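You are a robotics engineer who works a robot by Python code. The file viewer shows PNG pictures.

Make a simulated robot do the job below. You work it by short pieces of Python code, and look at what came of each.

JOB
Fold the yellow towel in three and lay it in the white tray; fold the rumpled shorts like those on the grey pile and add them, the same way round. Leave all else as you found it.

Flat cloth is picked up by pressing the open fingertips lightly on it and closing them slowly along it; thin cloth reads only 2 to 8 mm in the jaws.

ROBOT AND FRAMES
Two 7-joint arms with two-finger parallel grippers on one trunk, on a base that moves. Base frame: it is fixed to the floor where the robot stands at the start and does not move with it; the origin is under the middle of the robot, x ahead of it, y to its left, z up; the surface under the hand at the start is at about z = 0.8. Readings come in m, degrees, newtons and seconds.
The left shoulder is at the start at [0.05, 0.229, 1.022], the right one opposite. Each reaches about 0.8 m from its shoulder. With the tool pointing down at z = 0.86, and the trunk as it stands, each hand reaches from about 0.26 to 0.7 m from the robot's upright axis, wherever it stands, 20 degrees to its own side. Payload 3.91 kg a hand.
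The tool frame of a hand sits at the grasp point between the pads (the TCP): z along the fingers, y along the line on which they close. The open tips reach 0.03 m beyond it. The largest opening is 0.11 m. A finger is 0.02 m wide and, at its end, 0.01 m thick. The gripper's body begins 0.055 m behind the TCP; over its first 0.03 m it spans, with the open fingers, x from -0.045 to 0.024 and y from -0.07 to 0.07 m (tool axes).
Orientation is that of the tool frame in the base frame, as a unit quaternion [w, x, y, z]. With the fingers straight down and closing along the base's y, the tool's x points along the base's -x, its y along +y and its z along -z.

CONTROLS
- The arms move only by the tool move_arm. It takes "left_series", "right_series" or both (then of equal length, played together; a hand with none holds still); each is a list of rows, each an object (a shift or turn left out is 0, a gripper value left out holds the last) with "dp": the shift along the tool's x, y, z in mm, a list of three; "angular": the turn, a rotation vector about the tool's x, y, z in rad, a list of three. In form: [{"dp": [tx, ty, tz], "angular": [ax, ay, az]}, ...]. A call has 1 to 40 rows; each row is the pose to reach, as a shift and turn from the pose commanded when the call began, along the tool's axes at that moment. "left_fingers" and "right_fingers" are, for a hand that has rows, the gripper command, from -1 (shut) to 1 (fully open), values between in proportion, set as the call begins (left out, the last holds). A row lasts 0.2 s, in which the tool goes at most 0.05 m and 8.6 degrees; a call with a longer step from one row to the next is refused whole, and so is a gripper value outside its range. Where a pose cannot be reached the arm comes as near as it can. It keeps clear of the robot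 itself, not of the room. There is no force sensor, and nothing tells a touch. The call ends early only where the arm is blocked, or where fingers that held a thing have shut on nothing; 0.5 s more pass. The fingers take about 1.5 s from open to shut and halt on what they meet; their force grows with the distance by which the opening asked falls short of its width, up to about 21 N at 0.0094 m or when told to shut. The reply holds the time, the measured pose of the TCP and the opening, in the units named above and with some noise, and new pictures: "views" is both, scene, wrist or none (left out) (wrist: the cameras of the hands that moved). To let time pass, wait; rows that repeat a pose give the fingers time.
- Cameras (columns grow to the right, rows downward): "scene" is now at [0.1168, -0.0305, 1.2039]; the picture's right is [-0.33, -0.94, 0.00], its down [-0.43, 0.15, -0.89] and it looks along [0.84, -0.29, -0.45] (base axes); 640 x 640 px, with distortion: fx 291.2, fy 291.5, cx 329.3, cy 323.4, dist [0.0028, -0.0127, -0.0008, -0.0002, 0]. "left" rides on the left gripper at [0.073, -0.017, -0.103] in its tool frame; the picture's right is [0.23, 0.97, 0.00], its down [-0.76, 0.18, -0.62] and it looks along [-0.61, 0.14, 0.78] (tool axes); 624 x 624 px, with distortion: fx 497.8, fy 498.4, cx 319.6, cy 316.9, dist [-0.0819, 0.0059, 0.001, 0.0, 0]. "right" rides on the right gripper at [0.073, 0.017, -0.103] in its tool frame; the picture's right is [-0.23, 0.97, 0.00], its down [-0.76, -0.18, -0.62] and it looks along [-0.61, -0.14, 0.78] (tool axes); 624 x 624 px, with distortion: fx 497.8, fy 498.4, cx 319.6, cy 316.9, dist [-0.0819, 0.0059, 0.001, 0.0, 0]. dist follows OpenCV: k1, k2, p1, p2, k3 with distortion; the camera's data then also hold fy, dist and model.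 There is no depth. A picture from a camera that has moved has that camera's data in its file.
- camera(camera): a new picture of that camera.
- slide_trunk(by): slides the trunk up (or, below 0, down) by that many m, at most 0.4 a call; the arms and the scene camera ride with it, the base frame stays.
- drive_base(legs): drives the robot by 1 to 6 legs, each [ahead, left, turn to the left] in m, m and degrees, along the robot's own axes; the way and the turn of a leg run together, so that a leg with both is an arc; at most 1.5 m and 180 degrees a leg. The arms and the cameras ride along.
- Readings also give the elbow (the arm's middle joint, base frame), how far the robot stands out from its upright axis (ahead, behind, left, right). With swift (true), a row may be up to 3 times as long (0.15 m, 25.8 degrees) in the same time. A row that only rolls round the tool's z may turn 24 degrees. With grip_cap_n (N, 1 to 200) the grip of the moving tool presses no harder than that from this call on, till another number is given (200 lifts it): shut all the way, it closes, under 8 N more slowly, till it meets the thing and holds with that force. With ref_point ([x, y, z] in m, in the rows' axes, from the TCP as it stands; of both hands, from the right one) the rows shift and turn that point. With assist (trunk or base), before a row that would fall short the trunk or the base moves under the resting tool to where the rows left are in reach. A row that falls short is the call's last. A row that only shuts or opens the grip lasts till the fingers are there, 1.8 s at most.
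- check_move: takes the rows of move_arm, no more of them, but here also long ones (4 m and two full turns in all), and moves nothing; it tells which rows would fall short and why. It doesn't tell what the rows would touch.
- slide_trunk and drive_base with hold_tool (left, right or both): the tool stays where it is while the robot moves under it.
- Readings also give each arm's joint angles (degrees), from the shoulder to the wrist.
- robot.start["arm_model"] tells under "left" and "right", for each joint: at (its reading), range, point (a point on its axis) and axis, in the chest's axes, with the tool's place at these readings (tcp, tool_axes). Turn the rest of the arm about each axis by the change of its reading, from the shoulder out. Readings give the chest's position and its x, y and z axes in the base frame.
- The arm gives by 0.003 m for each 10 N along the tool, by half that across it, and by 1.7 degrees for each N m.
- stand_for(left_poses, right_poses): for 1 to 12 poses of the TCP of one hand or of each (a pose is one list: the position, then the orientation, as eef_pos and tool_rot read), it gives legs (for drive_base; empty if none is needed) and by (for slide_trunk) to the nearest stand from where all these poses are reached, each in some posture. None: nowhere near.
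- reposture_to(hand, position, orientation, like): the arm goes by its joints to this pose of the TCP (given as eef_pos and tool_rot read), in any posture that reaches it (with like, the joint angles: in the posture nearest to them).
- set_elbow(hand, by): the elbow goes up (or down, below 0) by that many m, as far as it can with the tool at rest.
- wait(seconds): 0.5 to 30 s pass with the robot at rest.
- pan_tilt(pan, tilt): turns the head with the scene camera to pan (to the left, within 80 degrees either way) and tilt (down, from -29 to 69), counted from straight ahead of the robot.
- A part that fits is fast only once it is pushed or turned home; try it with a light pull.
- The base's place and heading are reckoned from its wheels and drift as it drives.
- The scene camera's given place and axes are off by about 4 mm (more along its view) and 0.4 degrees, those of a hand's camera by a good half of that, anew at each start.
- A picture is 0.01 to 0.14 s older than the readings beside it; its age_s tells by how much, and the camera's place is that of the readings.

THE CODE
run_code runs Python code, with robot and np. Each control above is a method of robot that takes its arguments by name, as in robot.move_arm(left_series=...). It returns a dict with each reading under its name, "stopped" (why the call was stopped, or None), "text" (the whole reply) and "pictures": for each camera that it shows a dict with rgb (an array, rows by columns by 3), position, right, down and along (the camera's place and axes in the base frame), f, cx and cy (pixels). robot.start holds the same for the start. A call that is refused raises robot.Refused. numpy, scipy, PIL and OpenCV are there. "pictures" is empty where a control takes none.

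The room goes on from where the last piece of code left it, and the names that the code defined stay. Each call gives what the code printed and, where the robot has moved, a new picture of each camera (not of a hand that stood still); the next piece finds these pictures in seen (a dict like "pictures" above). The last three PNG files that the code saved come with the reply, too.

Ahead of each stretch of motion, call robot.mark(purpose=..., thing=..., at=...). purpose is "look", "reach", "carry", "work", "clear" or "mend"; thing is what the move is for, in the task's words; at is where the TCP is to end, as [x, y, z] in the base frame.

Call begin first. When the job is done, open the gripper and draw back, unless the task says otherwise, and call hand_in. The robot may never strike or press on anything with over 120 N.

Request:
begin()

```text
The code runs in /workdir/runs/start0.
time_s: 0.0
left_eef_pos: [0.3552, -0.0107, 1.0593]
left_tool_rot: [0.002, -0.002, 1.0, -0.004]
left_width: 0.11
left_joint angles: [123.5, 13.4, -86.1, 93.1, -56.6, 98.5, -96.4]
left_elbow: [0.304, 0.2819, 1.1918]
right_eef_pos: [0.3564, -0.3252, 1.0109]
right_tool_rot: [0.004, 0.0, 1.0, 0.002]
right_width: 0.11
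right_joint angles: [-10.3, 123.1, 27.6, 113.9, -54.5, 88.8, -145.2]
right_elbow: [0.0991, -0.484, 1.193]
trunk travel left (down, up): [-0.242, 0.261]
robot x, y, heading: [0.001, -0.0013, -0.0]
stands out: [0.4, 0.3, 0.33, 0.56]
chest position: [0.0, 0.0001, 1.0218]
chest axes: [[1.0, 0.0, 0.0], [0.0, 1.0, 0.0], [0.0, 0.0, 1.0]]
head pan, tilt: [-19.2, 26.9]
at 0 s; pictures: scene, right, left
```

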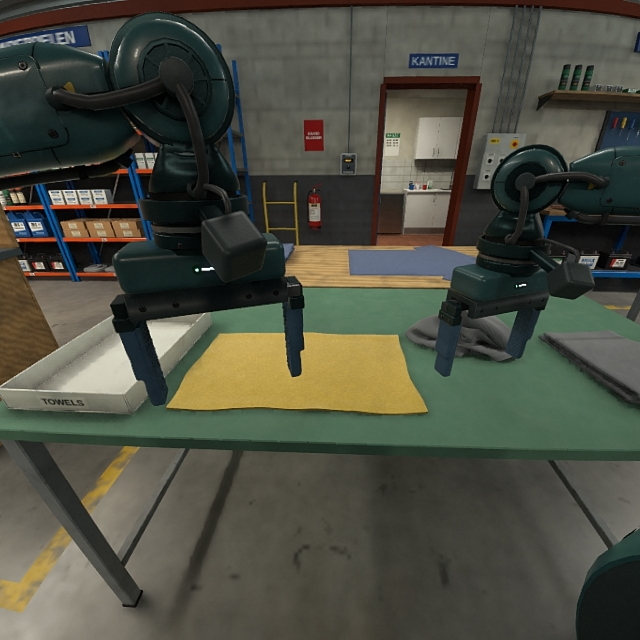

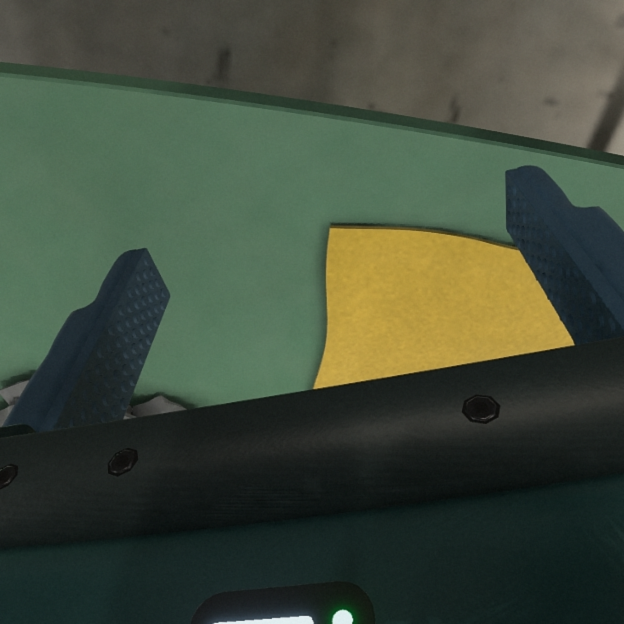

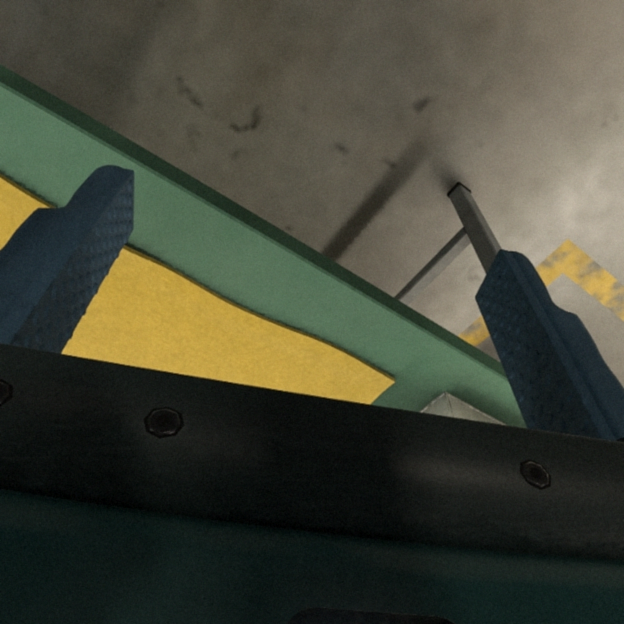

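```python
import numpy as np, cv2, json
from PIL import Image
s=robot.start
print(s.keys())
for k,v in s.items():
    if k not in('pictures','text'): print(k, v)
for k,p in s['pictures'].items():
    print(k,{a:(b if a!='rgb' else b.shape) for a,b in p.items()})
print([m for m in dir(robot) if not m.startswith('_')])
im=s['pictures']['scene']['rgb']
Image.fromarray(im).resize((1600,1600),Image.LANCZOS).save('s0.png')
```

```text
dict_keys(['stopped', 'text', 'time_s', 'left_eef_pos', 'left_tool_rot', 'left_width', 'left_joint angles', 'left_elbow', 'right_eef_pos', 'right_tool_rot', 'right_width', 'right_joint angles', 'right_elbow', 'trunk travel left (down, up)', 'robot x, y, heading', 'stands out', 'chest position', 'chest axes', 'head pan, tilt', 'pictures', 'arm_model'])
stopped None
time_s 0.0
left_eef_pos [0.3552, -0.0107, 1.0593]
left_tool_rot [0.002, -0.002, 1.0, -0.004]
left_width 0.11
left_joint angles [123.5, 13.4, -86.1, 93.1, -56.6, 98.5, -96.4]
left_elbow [0.304, 0.2819, 1.1918]
right_eef_pos [0.3564, -0.3252, 1.0109]
right_tool_rot [0.004, 0.0, 1.0, 0.002]
right_width 0.11
right_joint angles [-10.3, 123.1, 27.6, 113.9, -54.5, 88.8, -145.2]
right_elbow [0.0991, -0.484, 1.193]
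trunk travel left (down, up) [-0.242, 0.261]
robot x, y, heading [0.001, -0.0013, -0.0]
stands out [0.4, 0.3, 0.33, 0.56]
chest position [0.0, 0.0001, 1.0218]
chest axes [[1.0, 0.0, 0.0], [0.0, 1.0, 0.0], [0.0, 0.0, 1.0]]
head pan, tilt [-19.2, 26.9]
arm_model {'left': {'at': [123.52, 13.42, -86.12, 93.07, -56.6, 98.49, -96.37], 'range': [[-66.0, 170.0], [-23.0, 147.0], [-147.0, 147.0], [2.0, 144.0], [-164.0, 164.0], [-115.0, 115.0], [-172.0, 172.0]], 'point': [[0.05, 0.1646, 0.0], [0.05, 0.229, 0.0], [0.1254, 0.2506, 0.05], [0.3045, 0.2815, 0.1702], [0.3316, 0.1909, 0.196], [0.3545, -0.0093, 0.2277], [0.3547, -0.0097, 0.1727]], 'axis': [[0.0, -1.0, 0.0], [-0.5523, 0.0, 0.8337], [-0.8109, -0.2321, -0.5372], [0.5641, -0.0657, -0.8231], [-0.112, 0.9815, -0.1552], [0.9935, 0.1139, 0.0029], [-0.0038, 0.0072, 1.0]], 'slides': [False, False, False, False, False, False, False], 'tcp': [0.3552, -0.0107, 0.0377], 'tool_axes': [[-1.0, -0.003, -0.0038], [-0.003, 1.0, -0.0072], [0.0038, -0.0072, -1.0]]}, 'right': {'at': [-10.26, 123.12, 27.64, 113.86, -54.5, 88.8, -145.2], 'range': [[-66.0, 170.0], [-23.0, 147.0], [-147.0, 147.0], [2.0, 144.0], [-164.0, 164.0], [-115.0, 115.0], [-172.0, 172.0]], 'point': [[0.05, -0.1646, 0.0], [0.05, -0.229, 0.0], [0.0591, -0.3069, 0.05], [0.099, -0.4836, 0.1711], [0.1872, -0.4421, 0.1816], [0.3547, -0.3257, 0.1792], [0.3552, -0.3255, 0.1242]], 'axis': [[0.0, -1.0, 0.0], [-0.984, 0.0, 0.1782], [0.0973, -0.8376, 0.5376], [-0.3244, 0.484, 0.8127], [0.8211, 0.5706, -0.012], [-0.5707, 0.8212, -0.0023], [0.0086, 0.0032, -1.0]], 'slides': [False, False, False, False, False, False, False], 'tcp': [0.3564, -0.3251, -0.0108], 'tool_axes': [[-1.0, 0.0, -0.0086], [0.0, 1.0, 0.0032], [0.0086, 0.0032, -1.0]]}}
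scene {'position': array([ 0.1168, -0.0305,  1.2039]), 'right': array([-0.3294, -0.9442,  0.    ]), 'down': array([-0.4274,  0.1491, -0.8917]), 'along': array([ 0.842 , -0.2937, -0.4526]), 'f': 291.2, 'cx': 329.3, 'cy': 323.4, 'fy': 291.5, 'dist': array([ 0.0028, -0.0127, -0.0008, -0.0002,  0.    ]), 'model': 'radial', 'age_s': 0.051, 'rgb': (640, 640, 3)}
right {'position': array([ 0.283 , -0.3088,  1.1136]), 'right': array([0.227 , 0.9738, 0.0053]), 'down': array([ 0.7566, -0.1797,  0.6286]), 'along': array([ 0.6132, -0.1387, -0.7777]), 'f': 497.8, 'cx': 319.6, 'cy': 316.9, 'fy': 498.4, 'dist': array([-0.0819,  0.0059,  0.001 ,  0.    ,  0.    ]), 'model': 'radial', 'age_s': 0.041, 'rgb': (624, 624, 3)}
left {'position': array([ 0.2817, -0.0273,  1.1619]), 'right': array([-0.2304,  0.973 , -0.0074]), 'down': array([0.7591, 0.1845, 0.6243]), 'along': array([ 0.6088,  0.1382, -0.7812]), 'f': 497.8, 'cx': 319.6, 'cy': 316.9, 'fy': 498.4, 'dist': array([-0.0819,  0.0059,  0.001 ,  0.    ,  0.    ]), 'model': 'radial', 'age_s': 0.045, 'rgb': (624, 624, 3)}
['Refused', 'start']
at 0 s; pictures: s0.png
```

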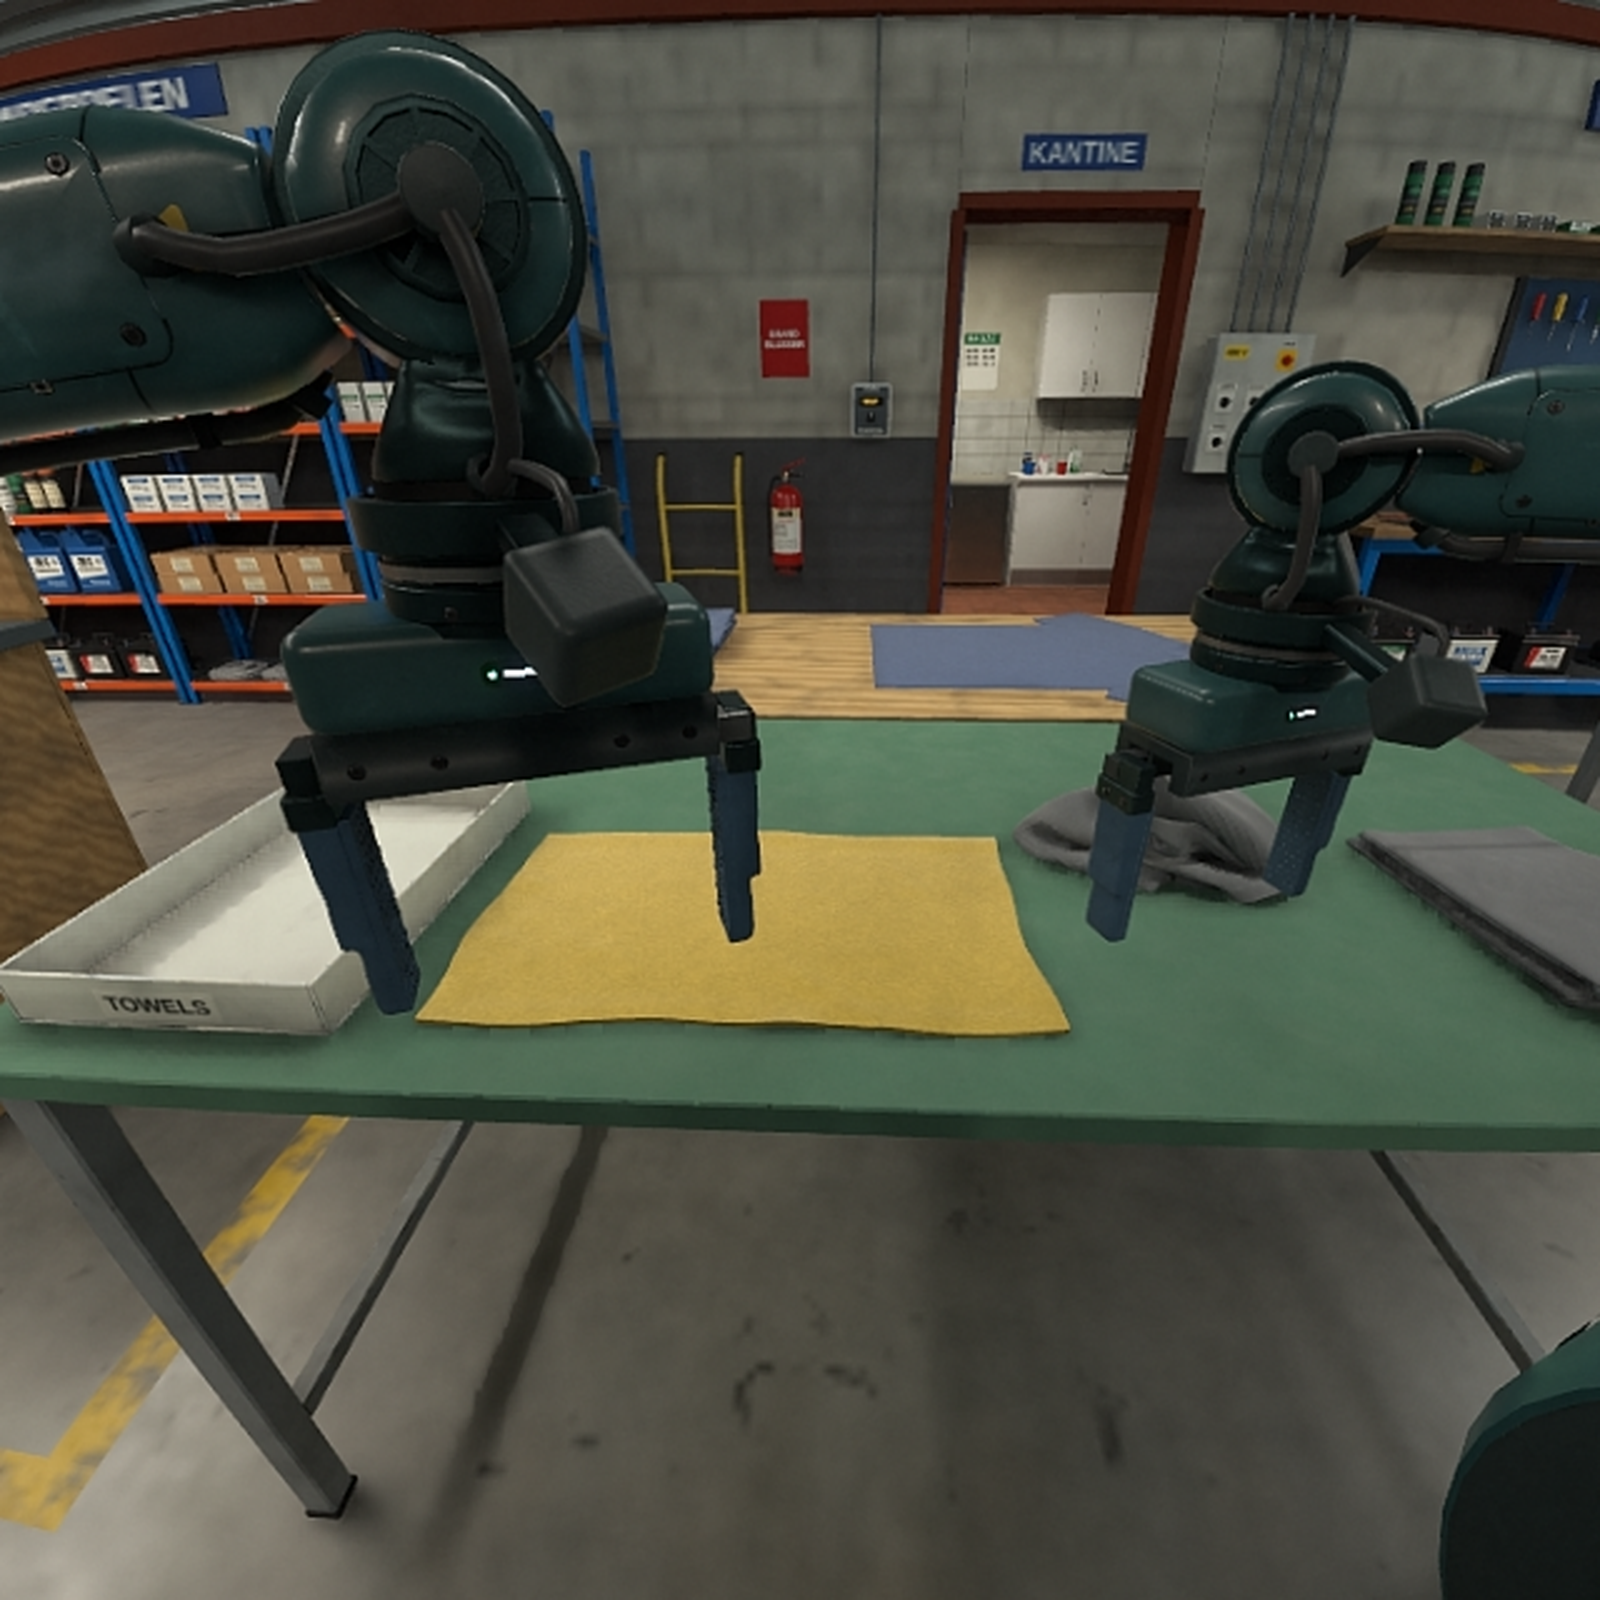

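```python
from scipy.spatial.transform import Rotation as Rot, Slerp
def Kof(p): return np.array([[p['f'],0,p['cx']],[0,p.get('fy',p['f']),p['cy']],[0,0,1.]])
def Rof(p):
    R=np.array([p['right'],p['down'],p['along']],float).T
    u,_,vt=np.linalg.svd(R); return u@vt
def ray(p,uv):
    n=cv2.undistortPointsIter(np.array([[uv]],float),Kof(p),np.array(p['dist'],float),None,None,(cv2.TERM_CRITERIA_COUNT|cv2.TERM_CRITERIA_EPS,100,1e-9))[0,0]
    d=Rof(p)@np.array([n[0],n[1],1.]); return np.array(p['position'],float),d/np.linalg.norm(d)
def onz(p,uv,z):
    o,d=ray(p,uv); return o+d*(z-o[2])/d[2]
def proj(p,X):
    X=np.atleast_2d(np.array(X,float)); c=(X-np.array(p['position']))@Rof(p)
    x=c[:,0]/c[:,2]; y=c[:,1]/c[:,2]; k1,k2,p1,p2,k3=p['dist']; r2=x*x+y*y
    g=1+k1*r2+k2*r2**2+k3*r2**3
    xd=x*g+2*p1*x*y+p2*(r2+2*x*x); yd=y*g+p1*(r2+2*y*y)+2*p2*x*y
    uv=np.stack([p['f']*xd+p['cx'],p.get('fy',p['f'])*yd+p['cy']],1)
    uv[(c[:,2]<=0.01)|(r2>(3.6 if p['f']<400 else 1.5))]=-1e4
    return uv
def tri(obs):
    A=np.zeros((3,3));b=np.zeros(3)
    for p,uv in obs:
        o,d=ray(p,uv);M=np.eye(3)-np.outer(d,d);A+=M;b+=M@o
    X=np.linalg.solve(A,b)
    res=[np.linalg.norm(np.cross(X-ray(p,uv)[0],ray(p,uv)[1])) for p,uv in obs]
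    return X,res
P0=s['pictures']
def crop(p,x0,y0,x1,y1,k,name):
    im=Image.fromarray(p['rgb'][y0:y1,x0:x1]).resize(((x1-x0)*k,(y1-y0)*k),Image.BICUBIC); im.save(name)
print(tri([(P0['scene'],(427.5,411.5)),(P0['right'],(330,226))]))
print(tri([(P0['scene'],(166.5,407.5)),(P0['left'],(395,379.5))]))
for nm,uv in dict(nl=(166.5,407.5),nr=(427.5,411.5),fr=(398,335),fl=(219,333.5),edgeL=(0,428),edgeM=(320,442),edgeR=(639,450),trayFL=(8,409),trayFR=(132,414),trayBR=(211,325)).items():
    print(nm,onz(P0['scene'],uv,0.8).round(3))
```

```text
(array([ 0.44387009, -0.33790748,  0.81234563]), [np.float64(0.0008995650317979361), np.float64(0.0008995650317977366)])
(array([0.60653568, 0.12150775, 0.81942126]), [np.float64(0.0015900014094765529), np.float64(0.0015900014094766273)])
nl [0.63  0.127 0.8  ]
nr [ 0.453 -0.348  0.8  ]
fr [ 0.735 -0.453  0.8  ]
fl [0.912 0.027 0.8  ]
edgeL [0.668 0.411 0.8  ]
edgeM [ 0.453 -0.131  0.8  ]
edgeR [ 0.256 -0.627  0.8  ]
trayFL [0.724 0.425 0.8  ]
trayFR [0.632 0.187 0.8  ]
trayBR [0.976 0.049 0.8  ]
at 0 s; pictures: none, as the robot has not moved
```

```python
robot.mark(purpose="look",thing="grey pile and rumpled shorts",at=[0.356,-0.325,1.011])
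r=robot.pan_tilt(pan=-58,tilt=30)
print(r['text'])
P1=r['pictures']['scene']
Image.fromarray(P1['rgb']).resize((1600,1600),Image.LANCZOS).save('s1.png')
```

```text
time_s: 1.4
left_eef_pos: [0.3552, -0.0107, 1.0593]
left_tool_rot: [0.002, -0.002, 1.0, -0.004]
left_width: 0.11
left_joint angles: [123.5, 13.4, -86.1, 93.1, -56.6, 98.5, -96.4]
left_elbow: [0.304, 0.2819, 1.1918]
right_eef_pos: [0.3564, -0.3252, 1.0109]
right_tool_rot: [0.004, 0.0, 1.0, 0.002]
right_width: 0.11
right_joint angles: [-10.3, 123.1, 27.6, 113.9, -54.5, 88.8, -145.2]
right_elbow: [0.0991, -0.484, 1.193]
trunk travel left (down, up): [-0.242, 0.261]
robot x, y, heading: [0.001, -0.0013, -0.0]
stands out: [0.4, 0.3, 0.33, 0.56]
chest position: [0.0, 0.0001, 1.0218]
chest axes: [[1.0, 0.0, 0.0], [0.0, 1.0, 0.0], [0.0, 0.0, 1.0]]
head pan, tilt: [-58.0, 30.0]
at 1 s; pictures: scene, s1.png
```

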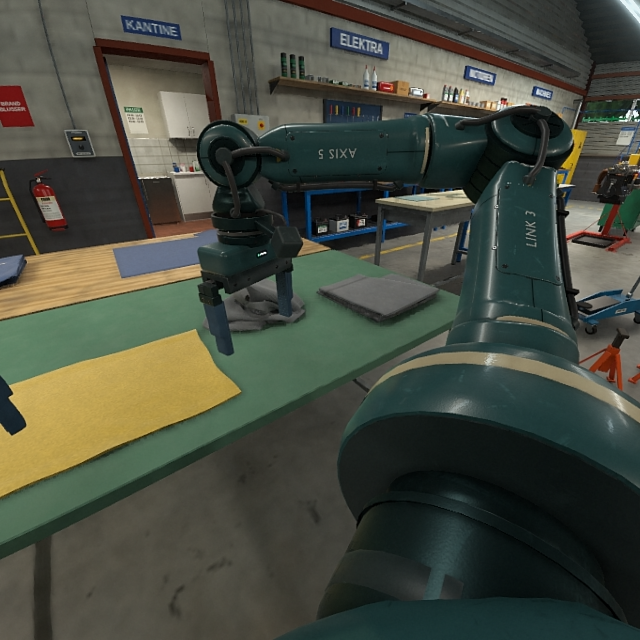

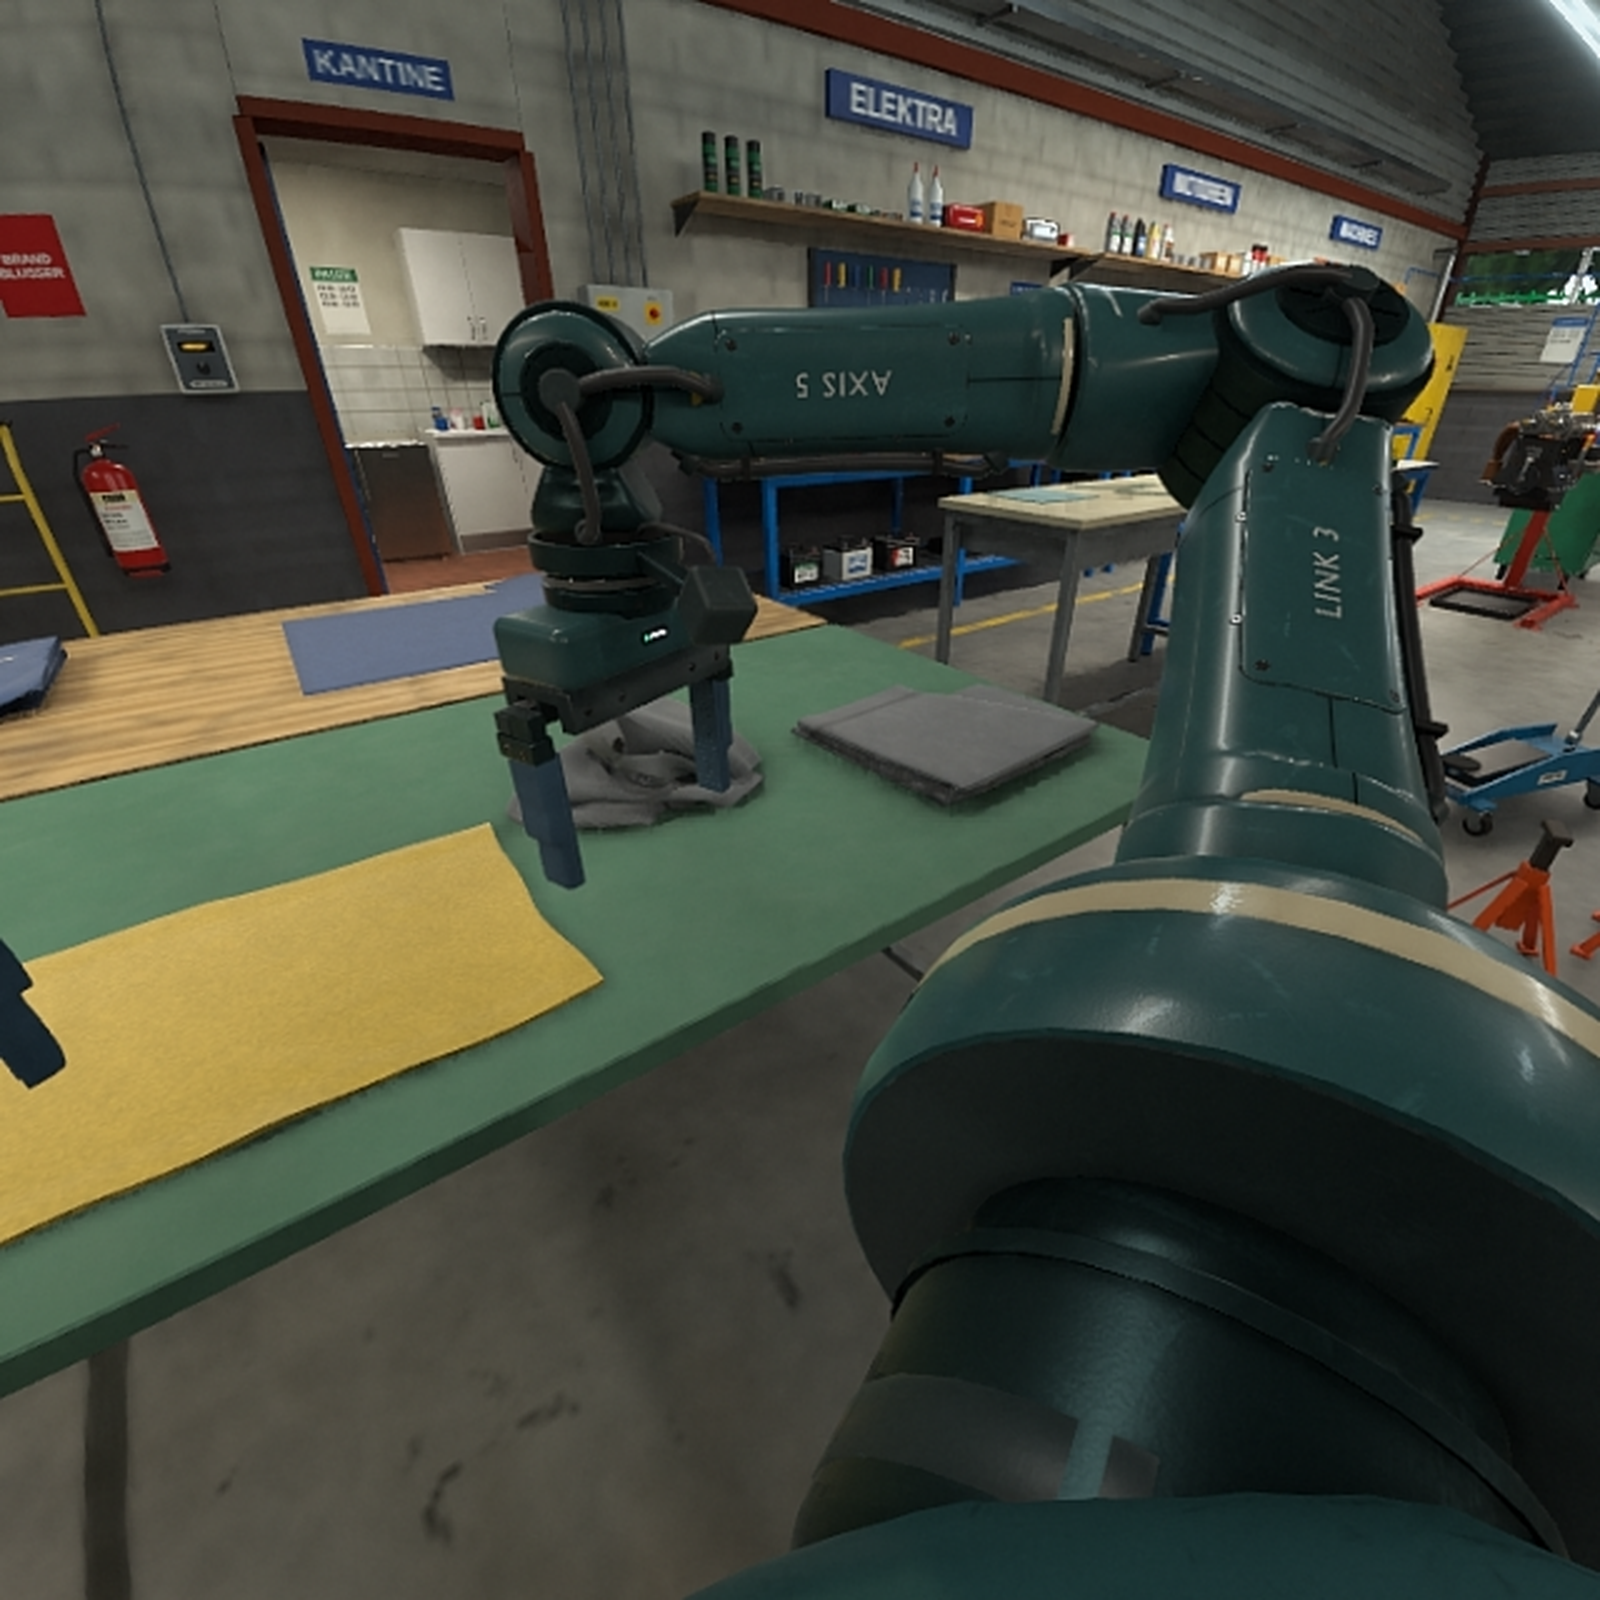

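```python
ZT=0.81
a=onz(P0['scene'],(0,428),ZT);b=onz(P0['scene'],(639,450),ZT);c=onz(P1,(0,545),ZT);d=onz(P1,(450,322),ZT)
print(a,b,c,d)
for p,q in((a,b),(c,d),(a,d)):
    e=p-q; print(np.degrees(np.arctan2(e[1],e[0]))-90)
TH=np.radians(-21.3)
def setframe(th):
    global U,V,TH
    TH=th;U=np.array([np.cos(th),np.sin(th),0]);V=np.array([-np.sin(th),np.cos(th),0])
setframe(TH)
def W(u,v,z): return U*u+V*v+np.array([0,0,z])
def T(X): X=np.array(X,float); return np.array([X@U,X@V,X[2]])
def top(p,u0,u1,v0,v1,z=None,ppm=1000,name=None,grid=0.1,pts=None,gain=1.0):
    z=ZT if z is None else z
    us=np.arange(u1,u0,-1/ppm);vs=np.arange(v1,v0,-1/ppm)
    uu,vv=np.meshgrid(us,vs,indexing='ij')
    X=uu[...,None]*U+vv[...,None]*V+np.array([0,0,z])
    uv=proj(p,X.reshape(-1,3)).reshape(len(us),len(vs),2).astype(np.float32)
    im=cv2.remap(p['rgb'],uv[...,0],uv[...,1],cv2.INTER_CUBIC)
    im=np.clip(im.astype(float)*gain,0,255).astype(np.uint8)
    if grid:
        ov=im.copy()
        for g in np.arange(np.ceil(u0/grid)*grid,u1,grid):
            y=int(round((u1-g)*ppm));cv2.line(ov,(0,y),(im.shape[1],y),(255,255,255),1)
        for g in np.arange(np.ceil(v0/grid)*grid,v1,grid):
            x=int(round((v1-g)*ppm));cv2.line(ov,(x,0),(x,im.shape[0]),(255,255,255),1)
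        im=cv2.addWeighted(im,0.78,ov,0.22,0)
        for g in np.arange(np.ceil(u0/grid)*grid,u1,grid):
            y=int(round((u1-g)*ppm));cv2.putText(im,'%.2f'%g,(2,y-2),0,0.45,(255,255,0),1)
        for g in np.arange(np.ceil(v0/grid)*grid,v1,grid):
            x=int(round((v1-g)*ppm));cv2.putText(im,'%.2f'%g,(x+2,12),0,0.45,(255,255,0),1)
    for q in (pts or []):
        cv2.circle(im,(int(round((v1-q[1])*ppm)),int(round((u1-q[0])*ppm))),4,(255,0,0),1)
    if name: Image.fromarray(im).save(name)
    return im
top(P0['scene'],0.35,1.4,-1.2,0.8,ppm=750,name='t0.png')
top(P1,0.35,1.4,-1.3,0.4,ppm=850,name='t1.png')
crop(P1,190,240,470,380,5,'c1.png')
```

```text
[0.65402991 0.40030138 0.81      ] [ 0.25300424 -0.61195602  0.81      ] [ 0.48687411 -0.00150643  0.81      ] [ 0.16283179 -0.82881848  0.81      ]
-21.61196828757879
-21.3893291766515
-21.783330651897884
at 1 s; pictures: t0.png, t1.png, c1.png
```

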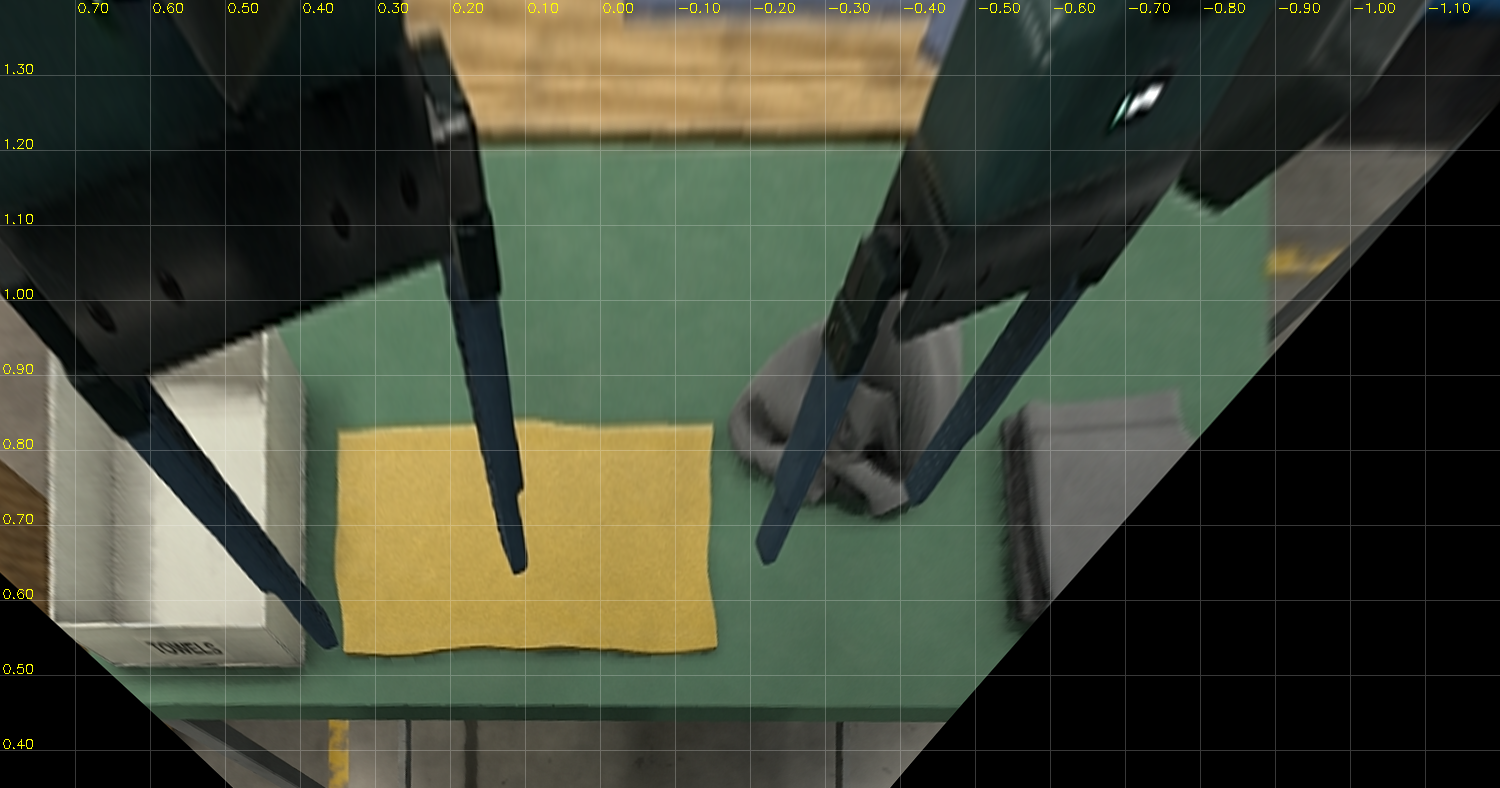

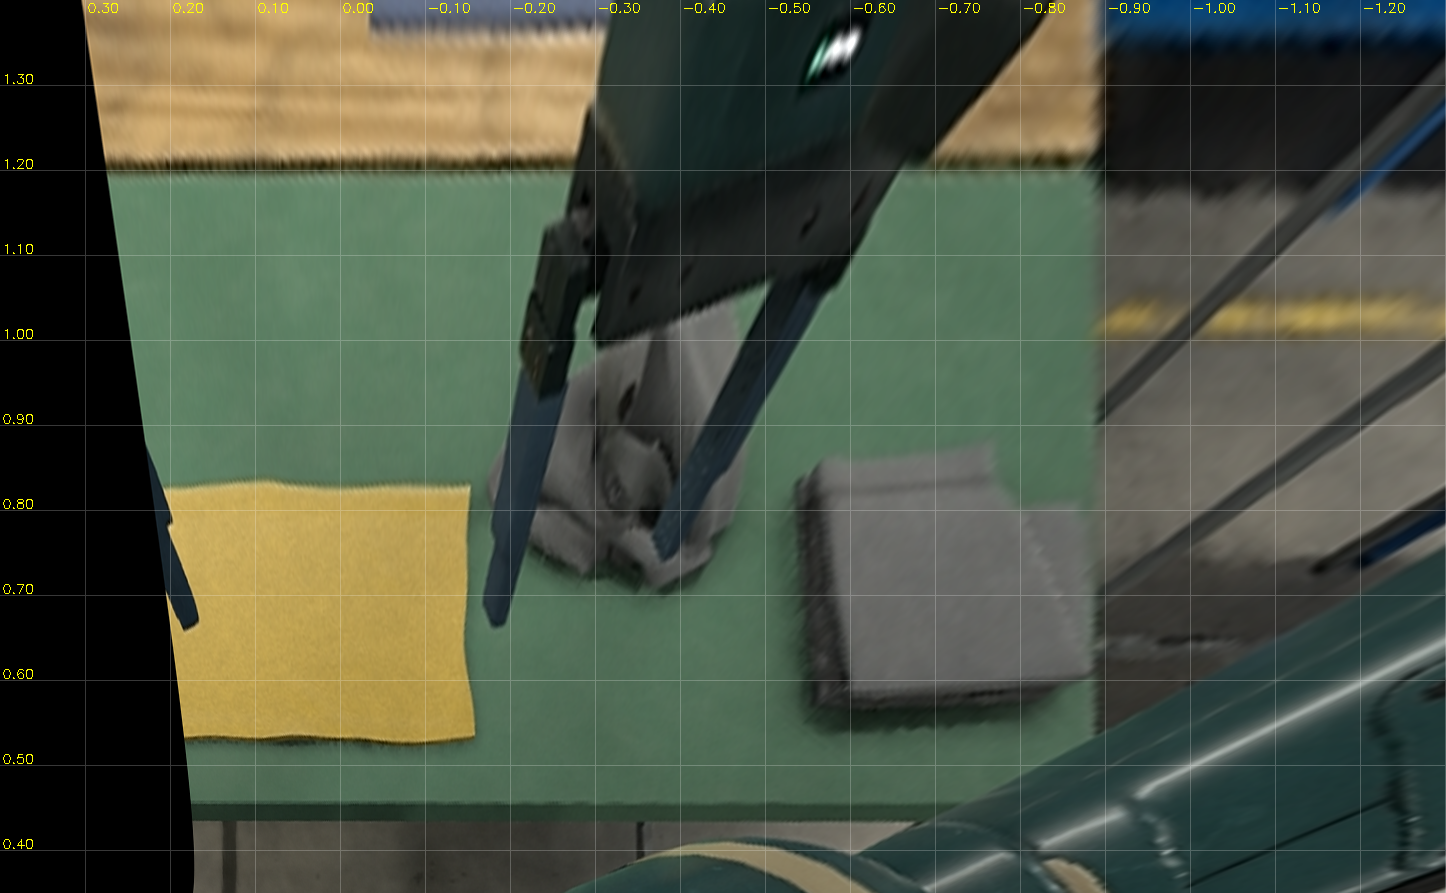

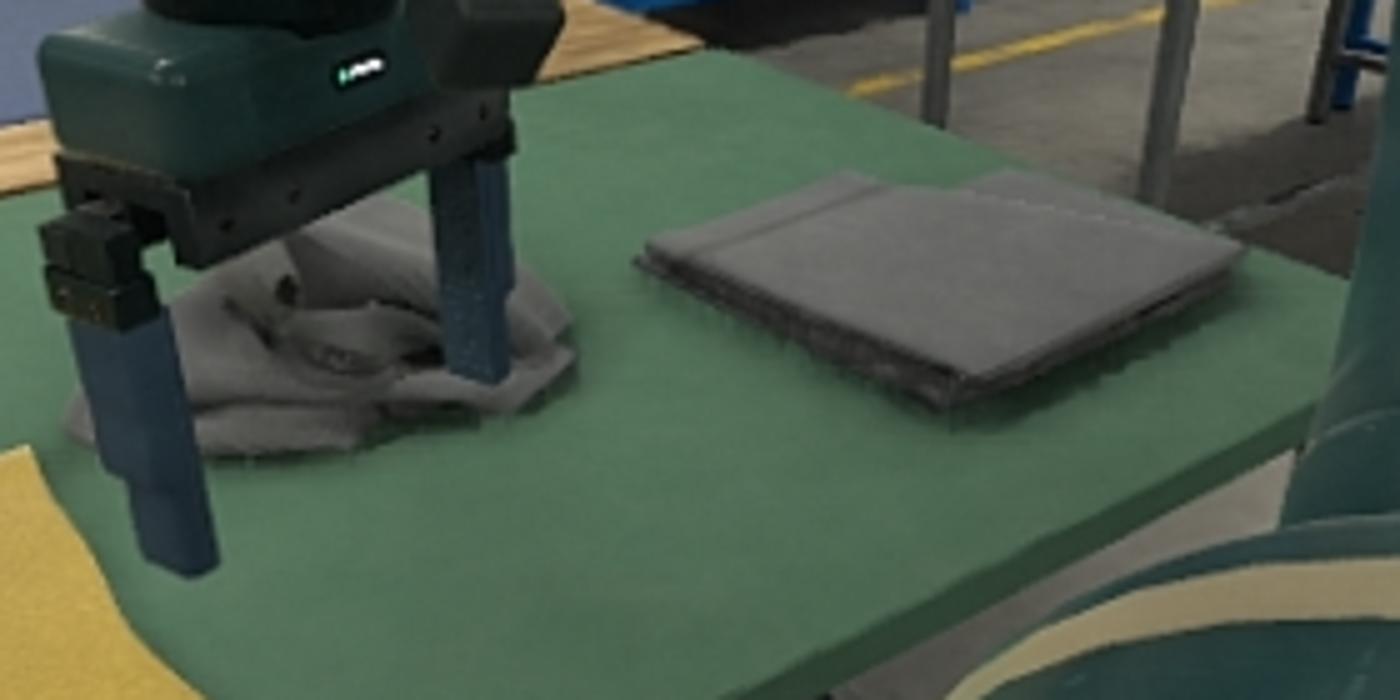

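```python
setframe(np.radians(-21.6))
print('leg foot',T(onz(P0['scene'],(132,603),0.0)))
robot.mark(purpose="look",thing="yellow towel",at=[0.355,-0.011,1.059])
r=robot.pan_tilt(pan=0,tilt=55)
P2=r['pictures']['scene']
print({k:v for k,v in P2.items() if k!='rgb'})
```

```text
leg foot [4.97601436e-01 6.58907109e-01 2.22044605e-16]
{'position': array([ 1.0210e-01, -1.0000e-04,  1.1625e+00]), 'right': array([-0.0017, -1.    ,  0.    ]), 'down': array([-0.819 ,  0.0014, -0.5738]), 'along': array([ 0.5738, -0.001 , -0.819 ]), 'f': 291.2, 'cx': 329.3, 'cy': 323.4, 'fy': 291.5, 'dist': array([ 0.0028, -0.0127, -0.0008, -0.0002,  0.    ]), 'model': 'radial', 'age_s': 0.029}
at 3 s; pictures: scene
```

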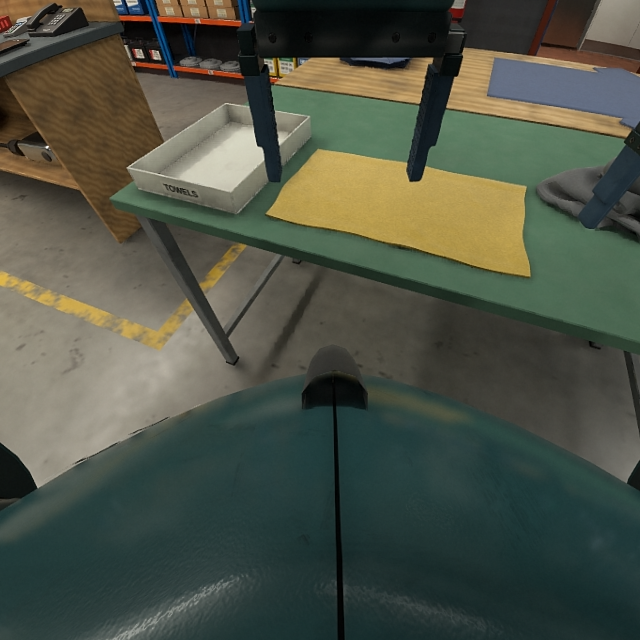

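```python
from scipy.optimize import least_squares
AM=s['arm_model']
def fk(h,q,full=False):
    m=AM[h]; R=np.eye(3); t=np.zeros(3); pts=[]
    for i in range(7):
        p=np.array(m['point'][i]);a=np.array(m['axis'][i]);a=a/np.linalg.norm(a)
        pts.append(R@p+t)
        Ri=Rot.from_rotvec(a*np.radians(q[i]-m['at'][i])).as_matrix()
        t=R@(p-Ri@p)+t; R=R@Ri
    X=R@np.array(m['tcp'])+t; Rt=R@np.array(m['tool_axes']).T
    return (X,Rt,pts) if full else (X,Rt)
def ik(h,X,Rt,q0,w=0.0005):
    lo,hi=np.array(AM[h]['range']).T; lo=lo+2;hi=hi-2
    q0=np.clip(q0,lo+.1,hi-.1)
    def f(q):
        x,R=fk(h,q); return np.r_[(x-X)*1000,Rot.from_matrix(R@Rt.T).as_rotvec()*200,(q-q0)*w*10]
    r=least_squares(f,q0,bounds=(lo,hi),max_nfev=60)
    return r.x,np.linalg.norm(r.fun[:3]),np.degrees(np.linalg.norm(r.fun[3:6])/200)
R0=np.diag([-1.,1,-1])
def ori(yaw=0,ru=0,rv=0):
    # table-frame orientation: yaw about z, then tilt about v (rv), then about u (ru); ru>0 : fingertips point to +v ; rv>0: tips point to -u
    return Rot.from_euler('x',ru,degrees=True).as_matrix()@Rot.from_euler('y',rv,degrees=True).as_matrix()@Rot.from_euler('z',yaw,degrees=True).as_matrix()@R0
print(ori(0,30,0)[:,2],ori(0,0,30)[:,2])
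def foldpath(v0,v1,z0,tilt,n=8,h=0.13):
    out=[]
    for a in np.linspace(0,1,n):
        out.append((v0+(v1-v0)*(1-np.cos(np.pi*a))/2,z0+h*np.sin(np.pi*a),tilt*a))
    return out
for ub,vb,zc in((0.22,0.1,1.08),(0.22,0.14,1.08),(0.24,0.12,1.08),(0.22,0.05,1.08),(0.24,0.1,1.12)):
    print(ub,vb,zc)
    for nm,h,u,va,vb_,tl in(('f1','left',0.56,-0.135,0.17,-30),('f1','right',0.80,-0.135,0.17,-30),('f2','right',0.56,0.33,0.03,30),('f2','left',0.80,0.33,0.03,30)):
        q=np.array(AM[h]['at']);e=[]
        for v,z,t in foldpath(va,vb_,0.84,tl):
            q,ep,er=ik(h,np.array([u-ub,v-vb,z-zc]),ori(0,t),q);e.append(round(ep+er*3))
        print('  ',nm,h,e,q.round())
```

```text
[ 0.         0.5       -0.8660254] [-0.5        0.        -0.8660254]
0.22 0.1 1.08
   f1 left [32, 4, 0, 0, 0, 0, 0, 0] [  70.   50.  -84.  127.  -99.   61. -105.]
   f1 right [64, 56, 78, 125, 186, 250, 306, 347] [ -64.  145.   59.  109.  -89.   52. -112.]
   f2 right [356, 313, 248, 169, 88, 21, 0, 0] [ -64.  143.   44.  127.  -81.   25. -105.]
   f2 left [0, 0, 0, 0, 0, 8, 41, 63] [  83.  -21.  -90.   29. -116.   99. -132.]
0.22 0.14 1.08
   f1 left [71, 43, 0, 0, 0, 0, 0, 0] [  72.   42.  -87.  125. -102.   61.  -98.]
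   f1 right [47, 37, 55, 97, 155, 217, 272, 313] [ -64.  145.   58.  108.  -90.   55. -113.]
   f2 right [315, 271, 206, 128, 48, 0, 0, 0] [ -64.  133.   43.  129.  -78.   30. -116.]
   f2 left [0, 0, 0, 0, 0, 32, 69, 92] [  83.  -21.  -90.   34. -115.   96. -128.]
0.24 0.12 1.08
   f1 left [51, 23, 0, 0, 0, 0, 0, 0] [  71.   47.  -86.  130. -103.   61.  -98.]
   f1 right [39, 30, 51, 98, 159, 223, 280, 320] [ -64.  145.   59.  110.  -89.   54. -111.]
   f2 right [334, 291, 225, 146, 66, 0, 0, 0] [ -64.  137.   43.  132.  -86.   27. -103.]
   f2 left [0, 0, 0, 0, 0, 5, 42, 65] [  82.  -21.  -90.   34. -115.  100. -127.]
0.22 0.05 1.08
   f1 left [0, 0, 0, 0, 0, 0, 0, 0] [  89.   59. -105.  129.  -88.   50. -115.]
   f1 right [89, 84, 111, 162, 227, 293, 351, 391] [ -64.  145.   60.  111.  -89.   49. -110.]
   f2 right [407, 365, 300, 221, 140, 72, 34, 40] [-64. 145.  47. 129. -85.  23. -98.]
   f2 left [0, 0, 0, 0, 0, 0, 9, 30] [  82.  -21.  -90.   23. -117.  101. -137.]
0.24 0.1 1.12
   f1 left [32, 4, 0, 0, 0, 0, 0, 0] [  61.   50.  -83.  129. -107.   60. -104.]
   f1 right [69, 55, 72, 118, 181, 248, 308, 353] [ -64.  145.   55.  112.  -91.   49. -109.]
   f2 right [369, 323, 256, 176, 95, 31, 1, 20] [-64. 145.  35. 130. -97.  16. -93.]
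   f2 left [0, 0, 0, 0, 0, 0, 29, 55] [  78.  -21.  -90.   31. -119.   98. -129.]
at 3 s; pictures: none, as the robot has not moved
```

```python
qL=np.array(AM['left']['at'])
print(fk('right',qL),fk('left',qL))
for ub,vb,zc in((0.21,0.097,1.07),(0.225,0.097,1.07),(0.225,0.097,1.11),(0.24,0.097,1.07)):
  for tl,fw in((30,0),(20,0),(25,-15),(30,-20)):
    print(ub,vb,zc,tl,fw)
    for nm,h,u,va,vb_,sg in(('f2','right',0.575,0.325,0.035,1),('f2','left',0.785,0.325,0.035,1)):
        q=qL.copy();e=[]
        for v,z,t in foldpath(va,vb_,0.84,1.0):
            q,ep,er=ik(h,np.array([u-ub,v-vb,z-zc]),ori(0,t*tl*sg,fw*t if u>0.7 else 0),q);e.append(round(ep+er*3))
        print('  ',nm,h,e,q.round())
```

```text
(array([0.35516677, 0.01066483, 0.03774282]), array([[-1.00002651,  0.00271963,  0.00369989],
       [ 0.00271946,  0.99997408,  0.007385  ],
       [-0.00367988,  0.00739481, -1.00000799]])) (array([ 0.3552, -0.0107,  0.0377]), array([[-1.    , -0.003 ,  0.0038],
       [-0.003 ,  1.    , -0.0072],
       [-0.0038, -0.0072, -1.    ]]))
0.21 0.097 1.07 30 0
   f2 right [27, 0, 0, 0, 0, 0, 0, 0] [  69.   46.  -80.  122.  -96.   64. -108.]
   f2 left [0, 0, 0, 0, 0, 1, 32, 53] [  83.  -21.  -90.   29. -115.  101. -132.]
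0.21 0.097 1.07 20 0
   f2 right [27, 4, 0, 0, 0, 0, 0, 0] [  78.   41.  -86.  121.  -97.   71. -101.]
   f2 left [0, 0, 0, 0, 0, 0, 15, 32] [  85.  -21.  -90.   26. -108.   96. -134.]
0.21 0.097 1.07 25 -15
   f2 right [27, 2, 0, 0, 0, 0, 0, 0] [  75.   44.  -85.  122.  -96.   67. -104.]
   f2 left [0, 0, 0, 0, 0, 0, 0, 9] [  82.  -21.  -90.   33. -123.   95. -129.]
0.21 0.097 1.07 30 -20
   f2 right [27, 0, 0, 0, 0, 0, 0, 0] [  69.   46.  -80.  122.  -96.   64. -108.]
   f2 left [0, 0, 0, 0, 0, 0, 0, 10] [  81.  -21.  -90.   37. -131.   97. -129.]
0.225 0.097 1.07 30 0
   f2 right [26, 0, 0, 0, 0, 0, 0, 0] [  62.   46.  -73.  125. -100.   69. -106.]
   f2 left [0, 0, 0, 0, 0, 0, 22, 44] [  83.  -21.  -90.   31. -115.  103. -130.]
0.225 0.097 1.07 20 0
   f2 right [26, 3, 0, 0, 0, 0, 0, 0] [ 77.  42. -87. 124. -98.  71. -99.]
   f2 left [0, 0, 0, 0, 0, 0, 4, 21] [  84.  -21.  -90.   27. -108.   98. -132.]
0.225 0.097 1.07 25 -15
   f2 right [26, 1, 0, 0, 0, 0, 0, 0] [  75.   45.  -85.  125.  -98.   67. -102.]
   f2 left [0, 0, 0, 0, 0, 0, 0, 0] [  83.  -21.  -91.   35. -122.   97. -127.]
0.225 0.097 1.07 30 -20
   f2 right [26, 0, 0, 0, 0, 0, 0, 0] [  62.   46.  -73.  125. -100.   69. -106.]
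   f2 left [0, 0, 0, 0, 0, 0, 0, 2] [  80.  -21.  -90.   39. -131.   99. -127.]
0.225 0.097 1.11 30 0
   f2 right [27, 0, 0, 0, 0, 0, 0, 0] [  55.   46.  -72.  123. -105.   67. -109.]
   f2 left [0, 0, 0, 0, 0, 0, 23, 48] [  79.  -21.  -90.   30. -118.   99. -130.]
0.225 0.097 1.11 20 0
   f2 right [27, 3, 0, 0, 0, 0, 0, 0] [  70.   41.  -86.  122. -105.   70. -100.]
   f2 left [0, 0, 0, 0, 0, 0, 5, 25] [  80.  -21.  -90.   27. -111.   94. -132.]
0.225 0.097 1.11 25 -15
   f2 right [27, 1, 0, 0, 0, 0, 0, 0] [  67.   44.  -84.  123. -104.   65. -104.]
   f2 left [0, 0, 0, 0, 0, 0, 0, 4] [  77.  -21.  -90.   34. -127.   94. -127.]
0.225 0.097 1.11 30 -20
   f2 right [27, 0, 0, 0, 0, 0, 0, 0] [  55.   46.  -72.  123. -105.   67. -109.]
   f2 left [0, 0, 0, 0, 0, 0, 0, 6] [  75.  -21.  -90.   38. -135.   96. -126.]
0.24 0.097 1.07 30 0
   f2 right [25, 0, 0, 0, 0, 0, 0, 0] [  61.   47.  -72.  129. -101.   69. -104.]
   f2 left [0, 0, 0, 0, 0, 0, 12, 34] [  83.  -21.  -90.   33. -114.  105. -129.]
0.24 0.097 1.07 20 0
   f2 right [25, 3, 0, 0, 0, 0, 0, 0] [ 77.  42. -87. 127. -99.  71. -96.]
   f2 left [0, 0, 0, 0, 0, 0, 0, 11] [  84.  -21.  -90.   29. -107.  100. -131.]
0.24 0.097 1.07 25 -15
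   f2 right [25, 0, 0, 0, 0, 0, 0, 0] [ 74.  46. -85. 128. -99.  67. -99.]
   f2 left [0, 0, 0, 0, 0, 0, 0, 0] [  94.  -21. -116.   43.  -92.   89. -120.]
0.24 0.097 1.07 30 -20
   f2 right [25, 0, 0, 0, 0, 0, 0, 0] [  61.   47.  -72.  129. -101.   69. -104.]
   f2 left [0, 0, 0, 0, 0, 0, 0, 0] [  91.  -21. -112.   45. -104.   93. -118.]
at 3 s; pictures: none, as the robot has not moved
```

```python
def reach_margin(h,Xc,Rc):
    # rough margin (m) of the wrist: sphere and cross-body limit
    sg=1 if h=='left' else -1
    w=Xc-Rc[:,2]*0.19; d=w-np.array([0.05,0.229*sg,0]); d=d*np.array([1,sg,1])
    D=np.linalg.norm(d); m1=0.60-D; m0=D-0.22
    a,b=0.3106,0.3006
    ca=np.clip((a*a+D*D-b*b)/(2*a*D),-1,1)
    ang=np.degrees(np.arcsin(d[1]/D))+np.degrees(np.arccos(ca))  # best abduction
    m2=np.radians(ang+21)*0.3
    return min(m1,m2,m0)
def rel(X,R,ub,vb,hd,zc):
    Rz=Rot.from_euler('z',-hd,degrees=True).as_matrix()
    return Rz@(X-np.array([ub,vb,zc])),Rz@R
for ub in (0.20,0.22):
  for hd in (-30,-20,-10,0,10,20,30,40,50):
    best=(-9,)
    for vb in np.arange(-0.3,0.5,0.01):
        m=[]
        for h,u in(('right',0.57),('left',0.79)):
            for v,z,t in foldpath(0.33,0.03,0.84,30):
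                m.append(reach_margin(h,*rel(np.array([u,v,z]),ori(0,t),ub,vb,hd,1.08)))
        if min(m)>best[0]: best=(round(min(m),3),round(vb,2))
    print(ub,hd,best)
```

```text
0.2 -30 (np.float64(-0.069), np.float64(0.26))
0.2 -20 (np.float64(-0.067), np.float64(0.21))
0.2 -10 (np.float64(-0.066), np.float64(0.15))
0.2 0 (np.float64(-0.074), np.float64(0.09))
0.2 10 (np.float64(-0.096), np.float64(0.03))
0.2 20 (np.float64(-0.119), np.float64(-0.02))
0.2 30 (np.float64(-0.111), np.float64(-0.15))
0.2 40 (np.float64(-0.152), np.float64(-0.15))
0.2 50 (np.float64(-0.192), np.float64(-0.15))
0.22 -30 (np.float64(-0.059), np.float64(0.27))
0.22 -20 (np.float64(-0.054), np.float64(0.21))
0.22 -10 (np.float64(-0.059), np.float64(0.16))
0.22 0 (np.float64(-0.079), np.float64(0.08))
0.22 10 (np.float64(-0.096), np.float64(0.02))
0.22 20 (np.float64(-0.118), np.float64(-0.03))
0.22 30 (np.float64(-0.116), np.float64(-0.14))
0.22 40 (np.float64(-0.142), np.float64(-0.17))
0.22 50 (np.float64(-0.183), np.float64(-0.17))
at 3 s; pictures: none, as the robot has not moved
```

```python
LAST={}
def upd(r):
    global LAST
    LAST=r; return r
def brief(r=None):
    r=r or LAST
    print('t',r['time_s'],'stopped',r['stopped'],'base',T([*r['robot x, y, heading'][:2],0])[:2].round(4),r['robot x, y, heading'][2],'chest z',r['chest position'][2])
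    for h in('left','right'):
        print(' ',h,T(r[h+'_eef_pos']).round(4),'w',r[h+'_width'],'q',r[h+'_joint angles'])
robot.mark(purpose="reach",thing="yellow towel",at=W(0.57,-0.13,0.9).tolist())
r=upd(robot.slide_trunk(by=0.07))
r=upd(robot.drive_base(legs=[[0.213,-0.011,-21.6]]))
print(r['text']);brief()
P3=r['pictures']['scene']
top(P3,0.4,1.1,-0.6,0.75,ppm=1100,name='t0.png')
```

```text
time_s: 6.5
left_eef_pos: [0.5287, -0.1971, 1.129]
left_tool_rot: [0.001, 0.196, 0.981, -0.004]
left_width: 0.11
left_joint angles: [123.6, 13.4, -86.2, 93.0, -56.5, 98.5, -96.4]
left_elbow: [0.5951, 0.0921, 1.2619]
right_eef_pos: [0.4086, -0.4878, 1.0806]
right_tool_rot: [0.005, 0.197, 0.98, 0.001]
right_width: 0.11
right_joint angles: [-10.2, 123.2, 27.6, 113.8, -54.4, 88.8, -145.3]
right_elbow: [0.11, -0.534, 1.262]
trunk travel left (down, up): [-0.311, 0.192]
robot x, y, heading: [0.2084, -0.0525, -22.7]
stands out: [0.4, 0.3, 0.33, 0.56]
chest position: [0.2053, -0.0505, 1.091]
chest axes: [[0.9223, -0.3864, -0.0002], [0.3864, 0.9223, 0.0001], [0.0002, -0.0002, 1.0]]
head pan, tilt: [-0.1, 55.0]
t 6.5 stopped None base [0.2131 0.0279] -22.7 chest z 1.091
  left [0.5641 0.0114 1.129 ] w 0.11 q [123.6, 13.4, -86.2, 93.0, -56.5, 98.5, -96.4]
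  right [ 0.5595 -0.3031  1.0806] w 0.11 q [-10.2, 123.2, 27.6, 113.8, -54.4, 88.8, -145.3]
at 6 s; pictures: scene, right, left, t0.png
```

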